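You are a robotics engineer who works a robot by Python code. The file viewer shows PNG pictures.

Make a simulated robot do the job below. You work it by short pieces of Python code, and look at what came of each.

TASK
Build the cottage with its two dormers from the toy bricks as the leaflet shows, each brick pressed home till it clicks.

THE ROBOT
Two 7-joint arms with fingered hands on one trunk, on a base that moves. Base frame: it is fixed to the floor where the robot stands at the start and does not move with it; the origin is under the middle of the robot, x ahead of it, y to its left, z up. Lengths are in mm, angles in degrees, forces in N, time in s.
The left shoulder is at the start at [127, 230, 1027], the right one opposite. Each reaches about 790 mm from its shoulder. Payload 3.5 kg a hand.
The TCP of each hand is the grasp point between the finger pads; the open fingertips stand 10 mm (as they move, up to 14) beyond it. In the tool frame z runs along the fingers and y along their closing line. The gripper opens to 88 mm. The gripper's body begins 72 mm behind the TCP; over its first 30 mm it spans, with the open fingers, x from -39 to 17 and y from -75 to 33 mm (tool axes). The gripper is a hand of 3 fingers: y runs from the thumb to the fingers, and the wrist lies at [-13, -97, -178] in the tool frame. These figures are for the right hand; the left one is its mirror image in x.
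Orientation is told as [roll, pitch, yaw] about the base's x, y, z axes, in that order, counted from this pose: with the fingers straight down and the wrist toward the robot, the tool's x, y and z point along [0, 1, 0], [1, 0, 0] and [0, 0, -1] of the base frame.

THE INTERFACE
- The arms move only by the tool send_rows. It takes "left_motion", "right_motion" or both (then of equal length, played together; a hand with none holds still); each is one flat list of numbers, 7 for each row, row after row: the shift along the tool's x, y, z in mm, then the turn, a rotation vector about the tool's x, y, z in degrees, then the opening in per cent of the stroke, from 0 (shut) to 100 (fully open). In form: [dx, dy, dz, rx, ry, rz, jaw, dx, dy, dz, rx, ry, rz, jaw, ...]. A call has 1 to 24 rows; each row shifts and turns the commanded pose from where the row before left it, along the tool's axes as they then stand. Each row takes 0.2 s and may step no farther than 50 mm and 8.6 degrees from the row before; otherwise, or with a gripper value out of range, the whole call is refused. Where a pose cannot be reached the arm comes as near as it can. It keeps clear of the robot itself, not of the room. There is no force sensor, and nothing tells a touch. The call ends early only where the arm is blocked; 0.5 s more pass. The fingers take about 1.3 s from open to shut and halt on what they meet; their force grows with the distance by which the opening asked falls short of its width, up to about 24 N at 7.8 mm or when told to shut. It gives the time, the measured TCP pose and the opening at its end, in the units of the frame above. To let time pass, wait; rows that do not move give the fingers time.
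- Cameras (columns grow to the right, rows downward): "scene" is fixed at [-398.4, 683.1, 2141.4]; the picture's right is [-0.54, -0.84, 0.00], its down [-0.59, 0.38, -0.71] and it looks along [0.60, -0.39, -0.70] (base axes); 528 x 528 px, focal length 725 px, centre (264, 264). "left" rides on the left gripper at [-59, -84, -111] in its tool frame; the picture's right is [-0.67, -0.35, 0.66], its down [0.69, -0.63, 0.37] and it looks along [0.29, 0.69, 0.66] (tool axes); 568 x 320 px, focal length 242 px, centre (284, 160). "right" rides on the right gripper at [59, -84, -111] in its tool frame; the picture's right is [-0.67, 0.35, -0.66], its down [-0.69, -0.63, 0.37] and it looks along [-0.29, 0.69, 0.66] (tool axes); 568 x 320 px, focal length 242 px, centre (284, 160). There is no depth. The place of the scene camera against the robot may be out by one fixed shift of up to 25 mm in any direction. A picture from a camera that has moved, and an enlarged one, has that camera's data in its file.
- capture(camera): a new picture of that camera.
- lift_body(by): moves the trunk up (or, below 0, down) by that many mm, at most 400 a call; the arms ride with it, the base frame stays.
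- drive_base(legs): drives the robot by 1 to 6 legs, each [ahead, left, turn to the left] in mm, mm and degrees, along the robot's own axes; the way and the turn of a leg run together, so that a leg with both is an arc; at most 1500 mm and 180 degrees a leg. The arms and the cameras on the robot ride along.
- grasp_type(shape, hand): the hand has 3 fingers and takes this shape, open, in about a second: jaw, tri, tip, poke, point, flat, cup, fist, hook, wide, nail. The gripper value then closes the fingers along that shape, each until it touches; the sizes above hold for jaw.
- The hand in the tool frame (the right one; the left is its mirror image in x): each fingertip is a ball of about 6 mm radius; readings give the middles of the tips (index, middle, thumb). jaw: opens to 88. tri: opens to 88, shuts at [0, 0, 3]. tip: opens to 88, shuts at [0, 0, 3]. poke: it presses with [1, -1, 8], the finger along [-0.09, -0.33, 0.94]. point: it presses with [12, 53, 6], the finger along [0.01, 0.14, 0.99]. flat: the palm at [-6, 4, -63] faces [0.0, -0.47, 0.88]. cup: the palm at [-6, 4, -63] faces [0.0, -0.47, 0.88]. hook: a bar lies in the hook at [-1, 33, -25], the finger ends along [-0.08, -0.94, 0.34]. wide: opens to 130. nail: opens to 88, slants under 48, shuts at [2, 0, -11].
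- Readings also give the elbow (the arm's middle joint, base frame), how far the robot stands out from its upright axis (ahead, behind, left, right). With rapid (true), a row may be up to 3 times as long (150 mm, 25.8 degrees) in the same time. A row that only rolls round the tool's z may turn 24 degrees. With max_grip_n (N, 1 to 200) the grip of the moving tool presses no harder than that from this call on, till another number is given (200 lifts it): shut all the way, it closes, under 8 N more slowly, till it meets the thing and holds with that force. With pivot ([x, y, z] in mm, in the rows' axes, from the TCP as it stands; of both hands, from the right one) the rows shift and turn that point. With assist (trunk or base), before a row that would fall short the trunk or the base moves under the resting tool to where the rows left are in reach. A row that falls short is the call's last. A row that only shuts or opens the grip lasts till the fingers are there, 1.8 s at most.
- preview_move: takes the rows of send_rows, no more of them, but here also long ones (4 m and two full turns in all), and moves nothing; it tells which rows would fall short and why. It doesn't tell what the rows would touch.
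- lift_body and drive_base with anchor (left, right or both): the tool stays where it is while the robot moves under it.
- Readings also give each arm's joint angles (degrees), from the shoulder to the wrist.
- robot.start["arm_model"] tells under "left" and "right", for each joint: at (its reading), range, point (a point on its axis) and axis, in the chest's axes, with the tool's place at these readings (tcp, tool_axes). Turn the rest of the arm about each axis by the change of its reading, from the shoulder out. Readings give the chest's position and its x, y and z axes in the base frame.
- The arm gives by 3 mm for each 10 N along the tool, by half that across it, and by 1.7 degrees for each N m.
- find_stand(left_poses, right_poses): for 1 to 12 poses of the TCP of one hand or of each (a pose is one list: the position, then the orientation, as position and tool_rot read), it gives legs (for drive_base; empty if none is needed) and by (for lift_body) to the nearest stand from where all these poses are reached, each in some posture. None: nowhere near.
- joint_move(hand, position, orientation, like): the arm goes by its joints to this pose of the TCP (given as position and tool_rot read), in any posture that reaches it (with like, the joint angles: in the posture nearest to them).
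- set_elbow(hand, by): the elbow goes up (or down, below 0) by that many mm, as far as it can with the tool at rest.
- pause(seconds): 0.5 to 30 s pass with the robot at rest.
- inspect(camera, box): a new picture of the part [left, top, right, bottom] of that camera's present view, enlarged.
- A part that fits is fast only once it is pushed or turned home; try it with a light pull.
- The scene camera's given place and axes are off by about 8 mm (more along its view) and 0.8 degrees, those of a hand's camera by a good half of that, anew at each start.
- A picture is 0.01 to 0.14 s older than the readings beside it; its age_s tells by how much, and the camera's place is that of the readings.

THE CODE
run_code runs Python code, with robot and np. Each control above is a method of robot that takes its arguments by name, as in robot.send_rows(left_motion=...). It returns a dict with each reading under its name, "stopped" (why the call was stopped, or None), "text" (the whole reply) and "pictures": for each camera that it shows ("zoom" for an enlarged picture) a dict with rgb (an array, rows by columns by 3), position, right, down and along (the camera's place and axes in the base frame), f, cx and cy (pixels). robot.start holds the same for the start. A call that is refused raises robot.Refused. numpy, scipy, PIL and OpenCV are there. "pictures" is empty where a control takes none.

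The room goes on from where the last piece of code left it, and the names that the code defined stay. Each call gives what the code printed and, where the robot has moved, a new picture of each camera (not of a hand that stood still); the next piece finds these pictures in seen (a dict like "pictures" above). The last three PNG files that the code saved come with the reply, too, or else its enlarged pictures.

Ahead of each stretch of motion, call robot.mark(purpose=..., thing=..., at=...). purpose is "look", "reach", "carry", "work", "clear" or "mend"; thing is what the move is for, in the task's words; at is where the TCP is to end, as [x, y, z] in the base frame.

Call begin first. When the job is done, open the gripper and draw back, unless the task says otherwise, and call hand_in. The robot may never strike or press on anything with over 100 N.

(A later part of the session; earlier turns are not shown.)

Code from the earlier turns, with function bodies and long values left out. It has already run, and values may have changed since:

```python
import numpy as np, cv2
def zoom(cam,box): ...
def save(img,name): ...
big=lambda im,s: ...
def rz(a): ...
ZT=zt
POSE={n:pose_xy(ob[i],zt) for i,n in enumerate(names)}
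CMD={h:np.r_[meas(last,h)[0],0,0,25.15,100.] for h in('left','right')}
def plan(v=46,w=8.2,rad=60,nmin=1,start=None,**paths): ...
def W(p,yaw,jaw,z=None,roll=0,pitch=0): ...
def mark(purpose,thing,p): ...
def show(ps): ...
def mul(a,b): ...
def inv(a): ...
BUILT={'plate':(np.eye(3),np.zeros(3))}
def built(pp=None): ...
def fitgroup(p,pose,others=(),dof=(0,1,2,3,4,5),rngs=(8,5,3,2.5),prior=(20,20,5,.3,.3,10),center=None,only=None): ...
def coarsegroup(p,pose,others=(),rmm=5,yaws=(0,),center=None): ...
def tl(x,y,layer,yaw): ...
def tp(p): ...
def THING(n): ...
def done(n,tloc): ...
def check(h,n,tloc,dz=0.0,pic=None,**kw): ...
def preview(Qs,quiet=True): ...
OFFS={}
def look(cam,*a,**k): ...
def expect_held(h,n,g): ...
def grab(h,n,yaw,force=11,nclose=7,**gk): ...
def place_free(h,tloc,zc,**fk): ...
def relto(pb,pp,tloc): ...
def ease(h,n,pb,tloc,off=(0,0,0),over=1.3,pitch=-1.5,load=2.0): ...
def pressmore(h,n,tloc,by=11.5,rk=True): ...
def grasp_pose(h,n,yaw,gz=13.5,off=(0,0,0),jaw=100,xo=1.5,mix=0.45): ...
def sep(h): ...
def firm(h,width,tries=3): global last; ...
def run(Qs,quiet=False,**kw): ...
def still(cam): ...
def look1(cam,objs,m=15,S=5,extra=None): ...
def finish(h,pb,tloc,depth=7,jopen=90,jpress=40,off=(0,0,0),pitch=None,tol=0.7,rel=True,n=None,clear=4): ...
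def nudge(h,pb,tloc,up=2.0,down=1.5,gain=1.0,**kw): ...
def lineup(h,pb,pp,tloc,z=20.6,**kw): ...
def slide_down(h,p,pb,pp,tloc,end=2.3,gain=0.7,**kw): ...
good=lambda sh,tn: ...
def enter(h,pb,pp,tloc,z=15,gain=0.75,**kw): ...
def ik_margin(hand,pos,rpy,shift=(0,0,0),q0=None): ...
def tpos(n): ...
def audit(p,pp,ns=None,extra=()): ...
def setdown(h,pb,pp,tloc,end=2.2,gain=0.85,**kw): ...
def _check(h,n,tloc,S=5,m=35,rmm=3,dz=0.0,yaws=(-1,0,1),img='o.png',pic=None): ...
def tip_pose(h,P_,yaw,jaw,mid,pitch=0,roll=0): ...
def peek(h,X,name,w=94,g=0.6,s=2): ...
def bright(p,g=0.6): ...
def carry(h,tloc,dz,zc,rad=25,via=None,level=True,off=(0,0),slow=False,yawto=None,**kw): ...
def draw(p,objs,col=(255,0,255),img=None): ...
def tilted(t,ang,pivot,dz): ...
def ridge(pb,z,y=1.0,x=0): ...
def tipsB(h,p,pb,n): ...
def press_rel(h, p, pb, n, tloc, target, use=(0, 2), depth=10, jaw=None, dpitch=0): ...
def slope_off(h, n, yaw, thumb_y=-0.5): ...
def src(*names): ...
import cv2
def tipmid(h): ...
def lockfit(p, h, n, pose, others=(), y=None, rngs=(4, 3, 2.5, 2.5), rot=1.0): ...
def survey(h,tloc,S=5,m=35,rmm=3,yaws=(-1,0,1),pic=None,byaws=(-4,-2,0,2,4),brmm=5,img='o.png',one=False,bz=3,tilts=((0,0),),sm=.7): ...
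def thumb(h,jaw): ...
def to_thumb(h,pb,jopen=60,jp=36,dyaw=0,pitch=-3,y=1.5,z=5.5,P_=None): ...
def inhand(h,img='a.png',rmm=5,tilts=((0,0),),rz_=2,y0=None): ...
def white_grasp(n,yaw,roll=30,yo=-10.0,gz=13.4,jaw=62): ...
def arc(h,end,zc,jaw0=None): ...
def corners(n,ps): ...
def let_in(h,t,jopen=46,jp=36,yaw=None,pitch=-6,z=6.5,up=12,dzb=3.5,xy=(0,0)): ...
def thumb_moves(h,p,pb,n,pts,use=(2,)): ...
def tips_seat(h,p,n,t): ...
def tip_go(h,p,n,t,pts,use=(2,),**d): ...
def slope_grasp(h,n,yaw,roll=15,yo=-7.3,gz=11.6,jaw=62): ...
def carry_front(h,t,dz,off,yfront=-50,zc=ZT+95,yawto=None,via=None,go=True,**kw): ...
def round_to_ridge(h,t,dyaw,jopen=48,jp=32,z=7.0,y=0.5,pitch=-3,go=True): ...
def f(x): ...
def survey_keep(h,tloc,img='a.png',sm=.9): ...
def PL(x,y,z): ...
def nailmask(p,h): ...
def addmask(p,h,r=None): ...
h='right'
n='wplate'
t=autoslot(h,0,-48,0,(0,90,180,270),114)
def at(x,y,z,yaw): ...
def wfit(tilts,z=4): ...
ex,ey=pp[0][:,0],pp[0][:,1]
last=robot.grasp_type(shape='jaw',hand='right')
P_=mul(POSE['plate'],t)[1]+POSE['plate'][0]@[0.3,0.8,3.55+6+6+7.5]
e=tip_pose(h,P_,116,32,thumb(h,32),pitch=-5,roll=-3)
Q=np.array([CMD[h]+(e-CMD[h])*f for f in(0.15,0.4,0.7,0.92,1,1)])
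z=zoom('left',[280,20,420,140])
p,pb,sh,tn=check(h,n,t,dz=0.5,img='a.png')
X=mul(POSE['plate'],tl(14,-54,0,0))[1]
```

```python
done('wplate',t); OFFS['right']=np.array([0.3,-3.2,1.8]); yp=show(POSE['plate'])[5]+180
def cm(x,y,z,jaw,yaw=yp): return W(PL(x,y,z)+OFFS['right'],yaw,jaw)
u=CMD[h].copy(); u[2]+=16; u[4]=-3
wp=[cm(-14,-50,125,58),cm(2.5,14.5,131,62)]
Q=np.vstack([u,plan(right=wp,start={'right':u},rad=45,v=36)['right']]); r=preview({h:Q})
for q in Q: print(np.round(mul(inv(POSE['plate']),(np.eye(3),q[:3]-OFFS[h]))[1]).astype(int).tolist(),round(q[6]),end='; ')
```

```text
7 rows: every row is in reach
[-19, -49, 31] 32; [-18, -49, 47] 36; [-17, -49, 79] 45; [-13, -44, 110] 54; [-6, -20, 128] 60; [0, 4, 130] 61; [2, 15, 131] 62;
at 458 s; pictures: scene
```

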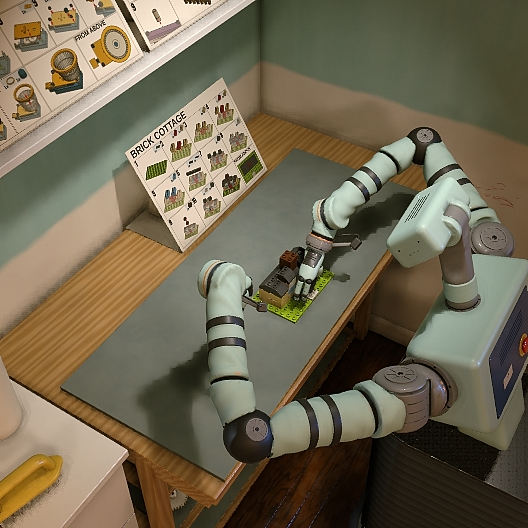

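```python
mark('reach','the chimney',PL(0,16,98)); run({h:Q})
n='brown2'; t=BUILT['brown2']
p,pb,sh,tn=check(h,n,t,dz=0,img='a.png'); print(tips_seat(h,p,n,t).round(1),tp(p)[1]-CMD[h][:3]); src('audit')
```

```text
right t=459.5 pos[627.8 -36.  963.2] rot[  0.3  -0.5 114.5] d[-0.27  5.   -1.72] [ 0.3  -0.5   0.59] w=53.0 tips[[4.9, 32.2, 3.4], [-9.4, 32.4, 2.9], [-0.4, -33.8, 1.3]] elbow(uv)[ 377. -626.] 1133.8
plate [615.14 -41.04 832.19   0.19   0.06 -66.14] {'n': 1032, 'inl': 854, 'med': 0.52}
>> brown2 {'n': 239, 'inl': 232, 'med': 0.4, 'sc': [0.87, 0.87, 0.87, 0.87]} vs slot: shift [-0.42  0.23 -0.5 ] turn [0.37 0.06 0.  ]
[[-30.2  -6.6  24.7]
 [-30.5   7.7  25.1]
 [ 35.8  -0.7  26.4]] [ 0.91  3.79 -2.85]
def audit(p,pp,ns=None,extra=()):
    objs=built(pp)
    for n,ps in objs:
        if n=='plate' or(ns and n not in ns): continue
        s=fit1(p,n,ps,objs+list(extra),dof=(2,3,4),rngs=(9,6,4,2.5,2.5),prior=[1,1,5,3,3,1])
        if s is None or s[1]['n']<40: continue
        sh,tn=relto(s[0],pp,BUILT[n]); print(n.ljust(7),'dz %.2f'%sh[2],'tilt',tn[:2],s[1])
at 460 s; pictures: scene, right, a.png
```

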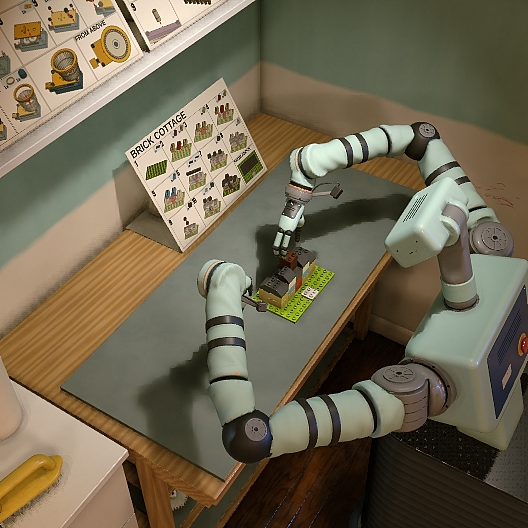

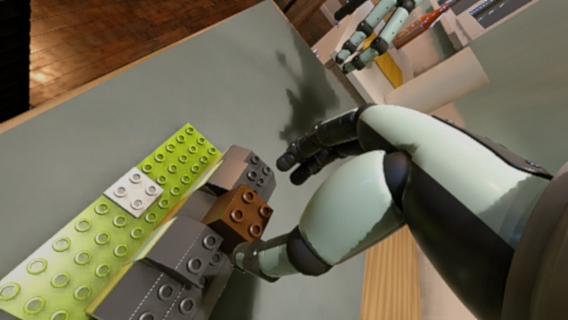

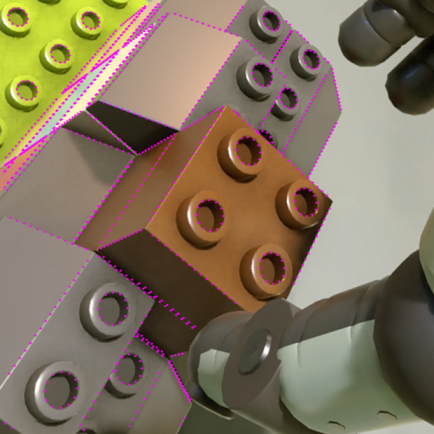

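```python
ex,ey=POSE['plate'][0][:,0],POSE['plate'][0][:,1]
g=CMD[h].copy(); g[:3]+=-3.8*ex+0.5*ey+[0,0,-31.3]; c_=g.copy(); c_[6]=0
mark('reach','the chimney',g); run({h:np.array([CMD[h]+(g-CMD[h])*f for f in(0.3,0.7,0.95,1)]+[c_,c_])},max_grip_n=9)
def plate_left():
    pl=look('left',[('plate',POSE['plate'])],S=4,m=5); z=zoom('left',[296,100,396,160]); return z
z0=plate_left(); T0=np.array(last['right_position'])
mark('work','the chimney, light pull',g+[0,0,4,0,0,0,0]); run({h:np.array([c_+[0,0,2,0,0,0,0],c_+[0,0,4.5,0,0,0,0]])})
z1=plate_left(); print('hand rose',np.array(last['right_position'])-T0)
save(np.vstack([bright(z0),bright(z1)]),'b.png')
p,pb,sh,tn=check(h,n,t,dz=0,img='a.png'); print(tips_seat(h,p,n,t).round(1),tp(p)[1]-CMD[h][:3])
```

```text
right t=462.4 pos[627.6 -33.7 931.1] rot[  0.3  -0.5 114.3] d[ 0.61  3.62 -2.53] [ 0.3  -0.5   0.39] w=28.1 tips[[5.0, 18.9, 3.3], [-9.6, 18.1, 3.5], [-0.1, -21.2, 1.9]] elbow(uv)[ 382. -627.] 1117.6
right t=463.3 pos[627.6 -32.5 935.5] rot[  0.2  -0.5 114.3] d[ 0.61  4.82 -2.63] [ 0.2  -0.5   0.39] w=27.1 tips[[5.0, 18.9, 3.3], [-9.6, 18.1, 3.5], [-0.1, -21.2, 1.9]] elbow(uv)[ 385. -628.] 1119.0
hand rose [0.  1.2 4.4]
plate [616.31 -41.16 836.73   1.76  -0.61 -67.01] {'n': 808, 'inl': 626, 'med': 0.58}
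>> brown2 {'n': 198, 'inl': 189, 'med': 0.3, 'sc': [0.85, 0.85, 0.85, 0.85]} vs slot: shift [-0.3   0.04 -0.12] turn [ 0.57  0.26 -0.02]
[[-20.5  -5.9  -6.3]
 [-20.1   8.7  -7. ]
 [ 19.5   0.2  -5.8]] [-0.12  3.63 -2.53]
at 463 s; pictures: scene, right, b.png, a.png
```

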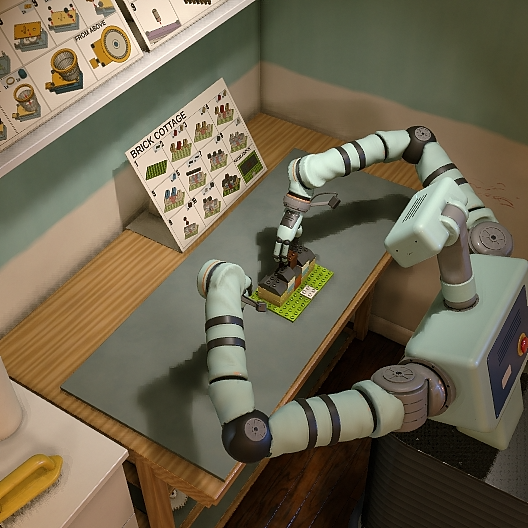

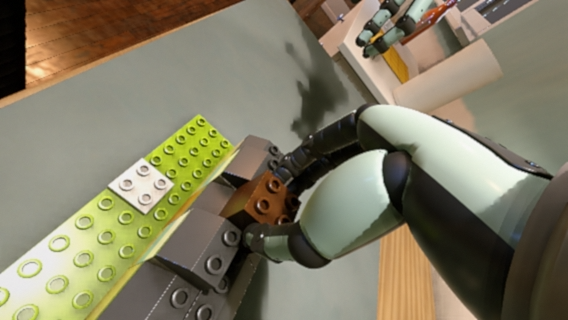

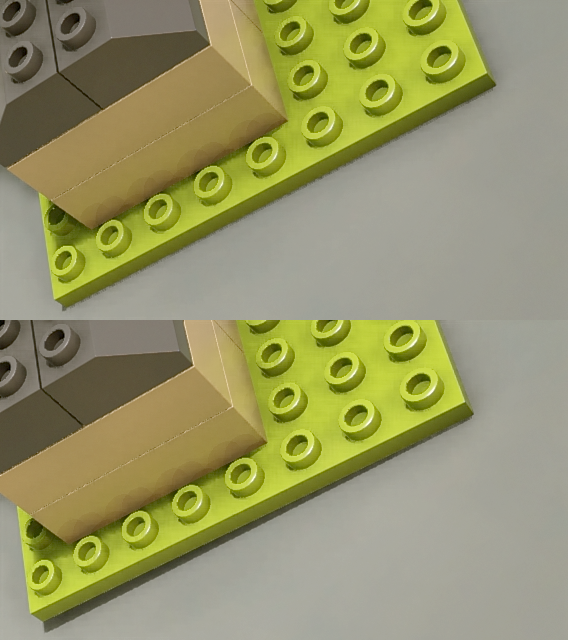

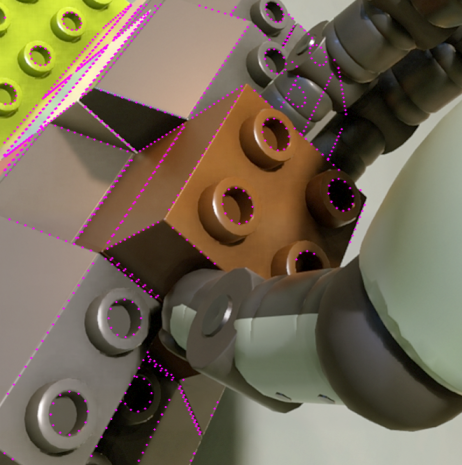

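```python
POSE['plate']=(rz(-66.5),np.array([615.0,-41.0,ZT]))
mark('carry','the cottage, back onto the mat',c_); run({h:np.array([c_+[0,0,z,0,0,0,0] for z in(2.2,0.3,-0.8)])})
o1=CMD[h].copy(); o1[6]=62; u=o1.copy(); u[2]+=14; u2=o1.copy(); u2[2]+=36; u2[6]=70
e=cm(225,15,150,100,yaw=88)
Q=np.vstack([o1,u,u2,plan(right=[e],start={'right':u2},v=42)['right']]); r=preview({h:Q})
if 'every row is in reach' in r['text']:
    mark('clear','the cottage',e); run({h:Q},max_grip_n=200)
```

```text
right t=464.4 pos[627.9 -33.2 931.3] rot[  0.2  -0.5 114.3] d[ 0.91  4.12 -1.53] [ 0.2  -0.5   0.39] w=27.0 tips[[5.0, 18.9, 3.3], [-9.6, 18.1, 3.5], [-0.1, -21.2, 1.9]] elbow(uv)[ 385. -629.] 1119.3
10 rows: every row is in reach
right t=468.1 pos[ 721.6 -241.2  983. ] rot[ 0.4 -0.1 88.3] d[ 3.01  3.79 -2.22] [ 0.4 -0.1  0.3] w=87.6 tips[[5.1, 49.3, 2.2], [-9.4, 49.8, 3.1], [0.1, -49.8, 1.2]] elbow(uv)[ 255. -743.] 1118.2
at 468 s; pictures: scene, right
```

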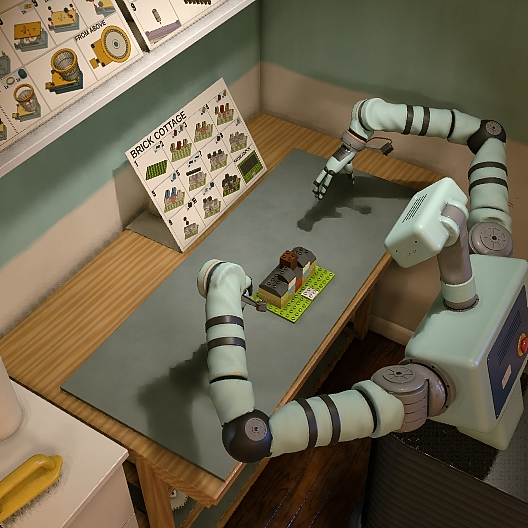

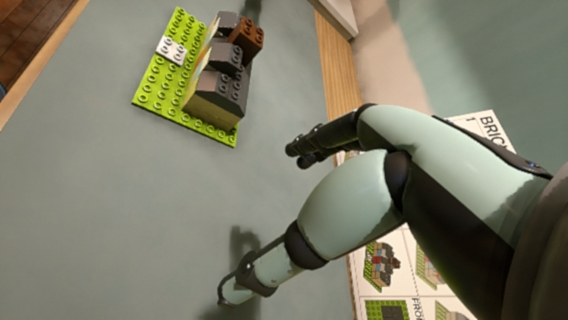

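```python
ims=[]
for cam in('right','left','scene'):
    objs=built(POSE['plate']); p=look(cam,objs,S=5,m=8)
    pp=coarsegroup(p,POSE['plate'],rmm=8 if cam!='scene' else 12,yaws=(-2,-1,0,1,2)); pp,i=fitgroup(p,pp,rngs=(10,8,5,3,2.5,2.5)); print(cam,show(pp),i)
    if cam!='scene': audit(p,pp)
    ims.append(bright(p,0.7))
H=600; row=np.hstack([cv2.resize(a,(int(a.shape[1]*H/a.shape[0]),H),interpolation=cv2.INTER_AREA) for a in ims[:2]]); save(row[:,:1400],'a.png')
a=bright(zoom('scene',[250,238,338,326]),0.7); b=bright(zoom('scene',[210,164,252,206]),0.8); save(np.hstack([a,b]),'b.png')
```

```text
right [613.07 -41.81 831.66  -0.16  -0.12 -67.32] {'n': 3913, 'inl': 3445, 'med': 0.44}
red1    dz -0.00 tilt [-0.41 -0.53] {'n': 54, 'inl': 48, 'med': 0.25}
tanC    dz -0.89 tilt [ 0.2  -0.68] {'n': 110, 'inl': 98, 'med': 0.4}
tanA    dz -0.63 tilt [-0.21  2.47] {'n': 58, 'inl': 55, 'med': 0.35}
tanD    dz 0.12 tilt [-0.44 -0.32] {'n': 52, 'inl': 38, 'med': 0.24}
tanB    dz 0.44 tilt [-0.05  0.38] {'n': 146, 'inl': 140, 'med': 0.23}
blue1   dz -0.61 tilt [-0.1  -0.17] {'n': 64, 'inl': 58, 'med': 0.26}
blue2   dz -0.87 tilt [-0.36  0.58] {'n': 62, 'inl': 59, 'med': 0.2}
sl6     dz 0.25 tilt [-0.54  0.4 ] {'n': 41, 'inl': 41, 'med': 0.06}
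sl4     dz 0.05 tilt [-0.16  0.14] {'n': 245, 'inl': 219, 'med': 0.37}
s4      dz 0.50 tilt [-1.53 -3.84] {'n': 59, 'inl': 53, 'med': 0.33}
s3      dz 0.08 tilt [0.   0.75] {'n': 58, 'inl': 54, 'med': 0.27}
s2      dz 0.01 tilt [0.45 0.13] {'n': 217, 'inl': 190, 'med': 0.4}
white1  dz -0.19 tilt [-0.8  -1.52] {'n': 59, 'inl': 56, 'med': 0.31}
white2  dz -0.55 tilt [-0.73 -0.92] {'n': 74, 'inl': 68, 'med': 0.37}
brown1  dz -0.38 tilt [ 0.82 -0.98] {'n': 54, 'inl': 53, 'med': 0.25}
s1      dz 0.78 tilt [-0.11  2.24] {'n': 96, 'inl': 91, 'med': 0.38}
s5      dz 0.12 tilt [-0.02  0.61] {'n': 210, 'inl': 192, 'med': 0.36}
wplate  dz -0.04 tilt [0.25 0.51] {'n': 229, 'inl': 220, 'med': 0.34}
brown2  dz -0.09 tilt [0.8 0. ] {'n': 248, 'inl': 220, 'med': 0.42}
left [612.59 -40.16 832.88   0.04   0.22 -67.17] {'n': 3932, 'inl': 3496, 'med': 0.4}
red1    dz -2.13 tilt [-0.51 -0.46] {'n': 41, 'inl': 39, 'med': 0.29}
tanF    dz -1.21 tilt [-0.08  0.76] {'n': 94, 'inl': 87, 'med': 0.2}
tanE    dz -0.57 tilt [-0.28 -2.27] {'n': 58, 'inl': 52, 'med': 0.42}
tanD    dz -1.81 tilt [-2.22  5.11] {'n': 102, 'inl': 91, 'med': 0.53}
tanB    dz -0.59 tilt [-1.5  4.5] {'n': 47, 'inl': 38, 'med': 0.2}
blue1   dz -0.99 tilt [-0.58  0.11] {'n': 64, 'inl': 62, 'med': 0.3}
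blue2   dz -0.93 tilt [-0.63 -0.26] {'n': 64, 'inl': 62, 'med': 0.42}
sl6     dz 0.01 tilt [-0.11  0.21] {'n': 268, 'inl': 255, 'med': 0.26}
s4      dz -0.12 tilt [-0.17  0.21] {'n': 219, 'inl': 192, 'med': 0.35}
s3      dz -0.06 tilt [-0.37 -0.36] {'n': 63, 'inl': 63, 'med': 0.21}
s2      dz -0.04 tilt [-0.76  0.2 ] {'n': 63, 'inl': 62, 'med': 0.12}
white1  dz -0.49 tilt [-0.84  1.14] {'n': 52, 'inl': 51, 'med': 0.41}
white2  dz -0.28 tilt [-0.85  1.55] {'n': 56, 'inl': 53, 'med': 0.56}
brown1  dz -0.94 tilt [0.12 1.27] {'n': 57, 'inl': 56, 'med': 0.18}
s1      dz 0.08 tilt [-0.06  0.24] {'n': 209, 'inl': 196, 'med': 0.3}
s5      dz 0.02 tilt [-0.43  0.25] {'n': 108, 'inl': 107, 'med': 0.15}
wplate  dz -0.13 tilt [ 0.08 -0.3 ] {'n': 234, 'inl': 226, 'med': 0.16}
brown2  dz -0.18 tilt [0.57 0.36] {'n': 249, 'inl': 231, 'med': 0.35}
scene [611.96 -39.32 834.78  -0.02   0.19 -67.13] {'n': 4131, 'inl': 3784, 'med': 0.31}
at 468 s; pictures: a.png, b.png
```

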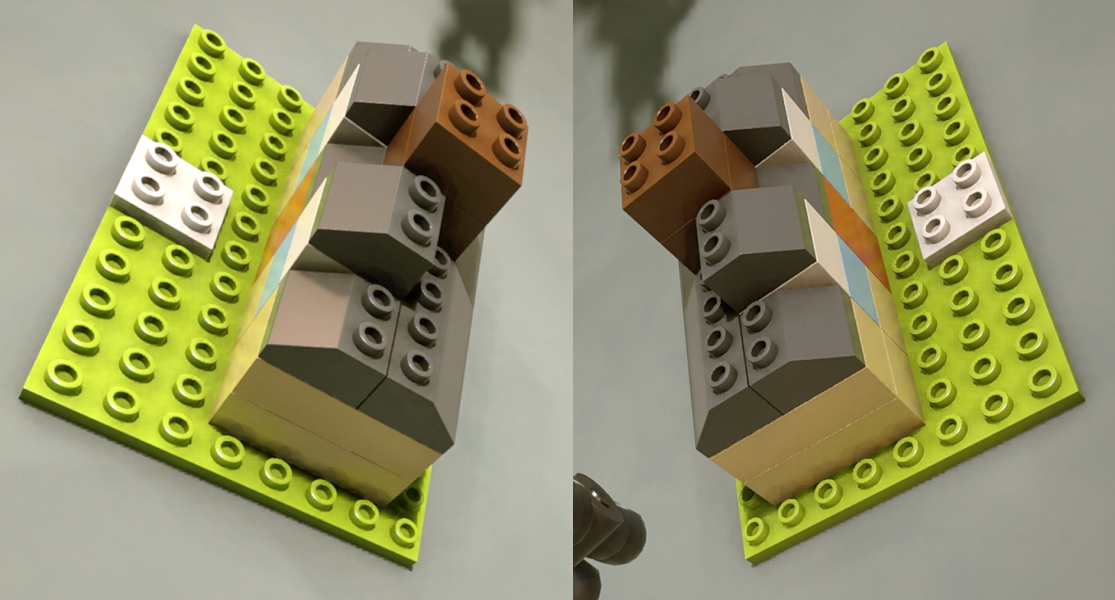

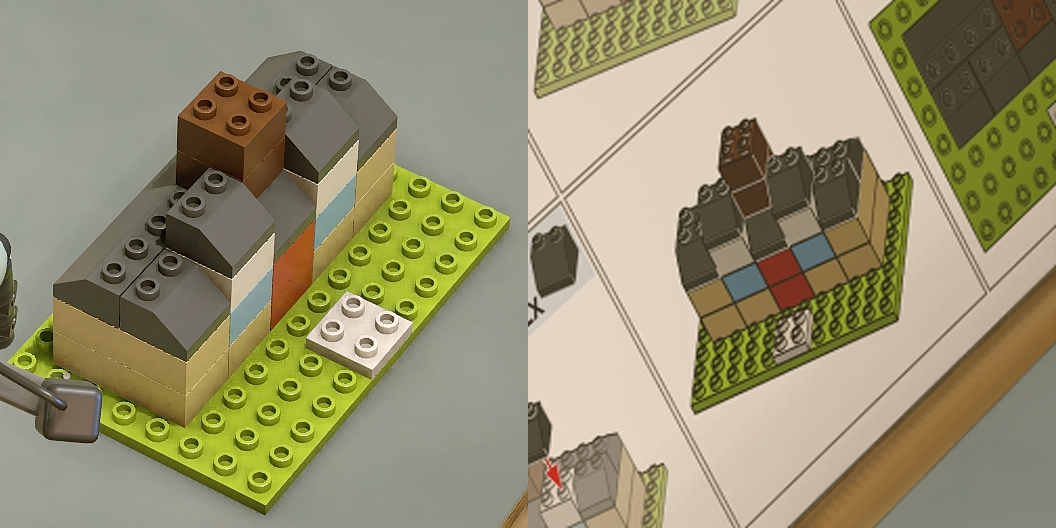

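Request:
hand_in()

```text
Handed in.
```

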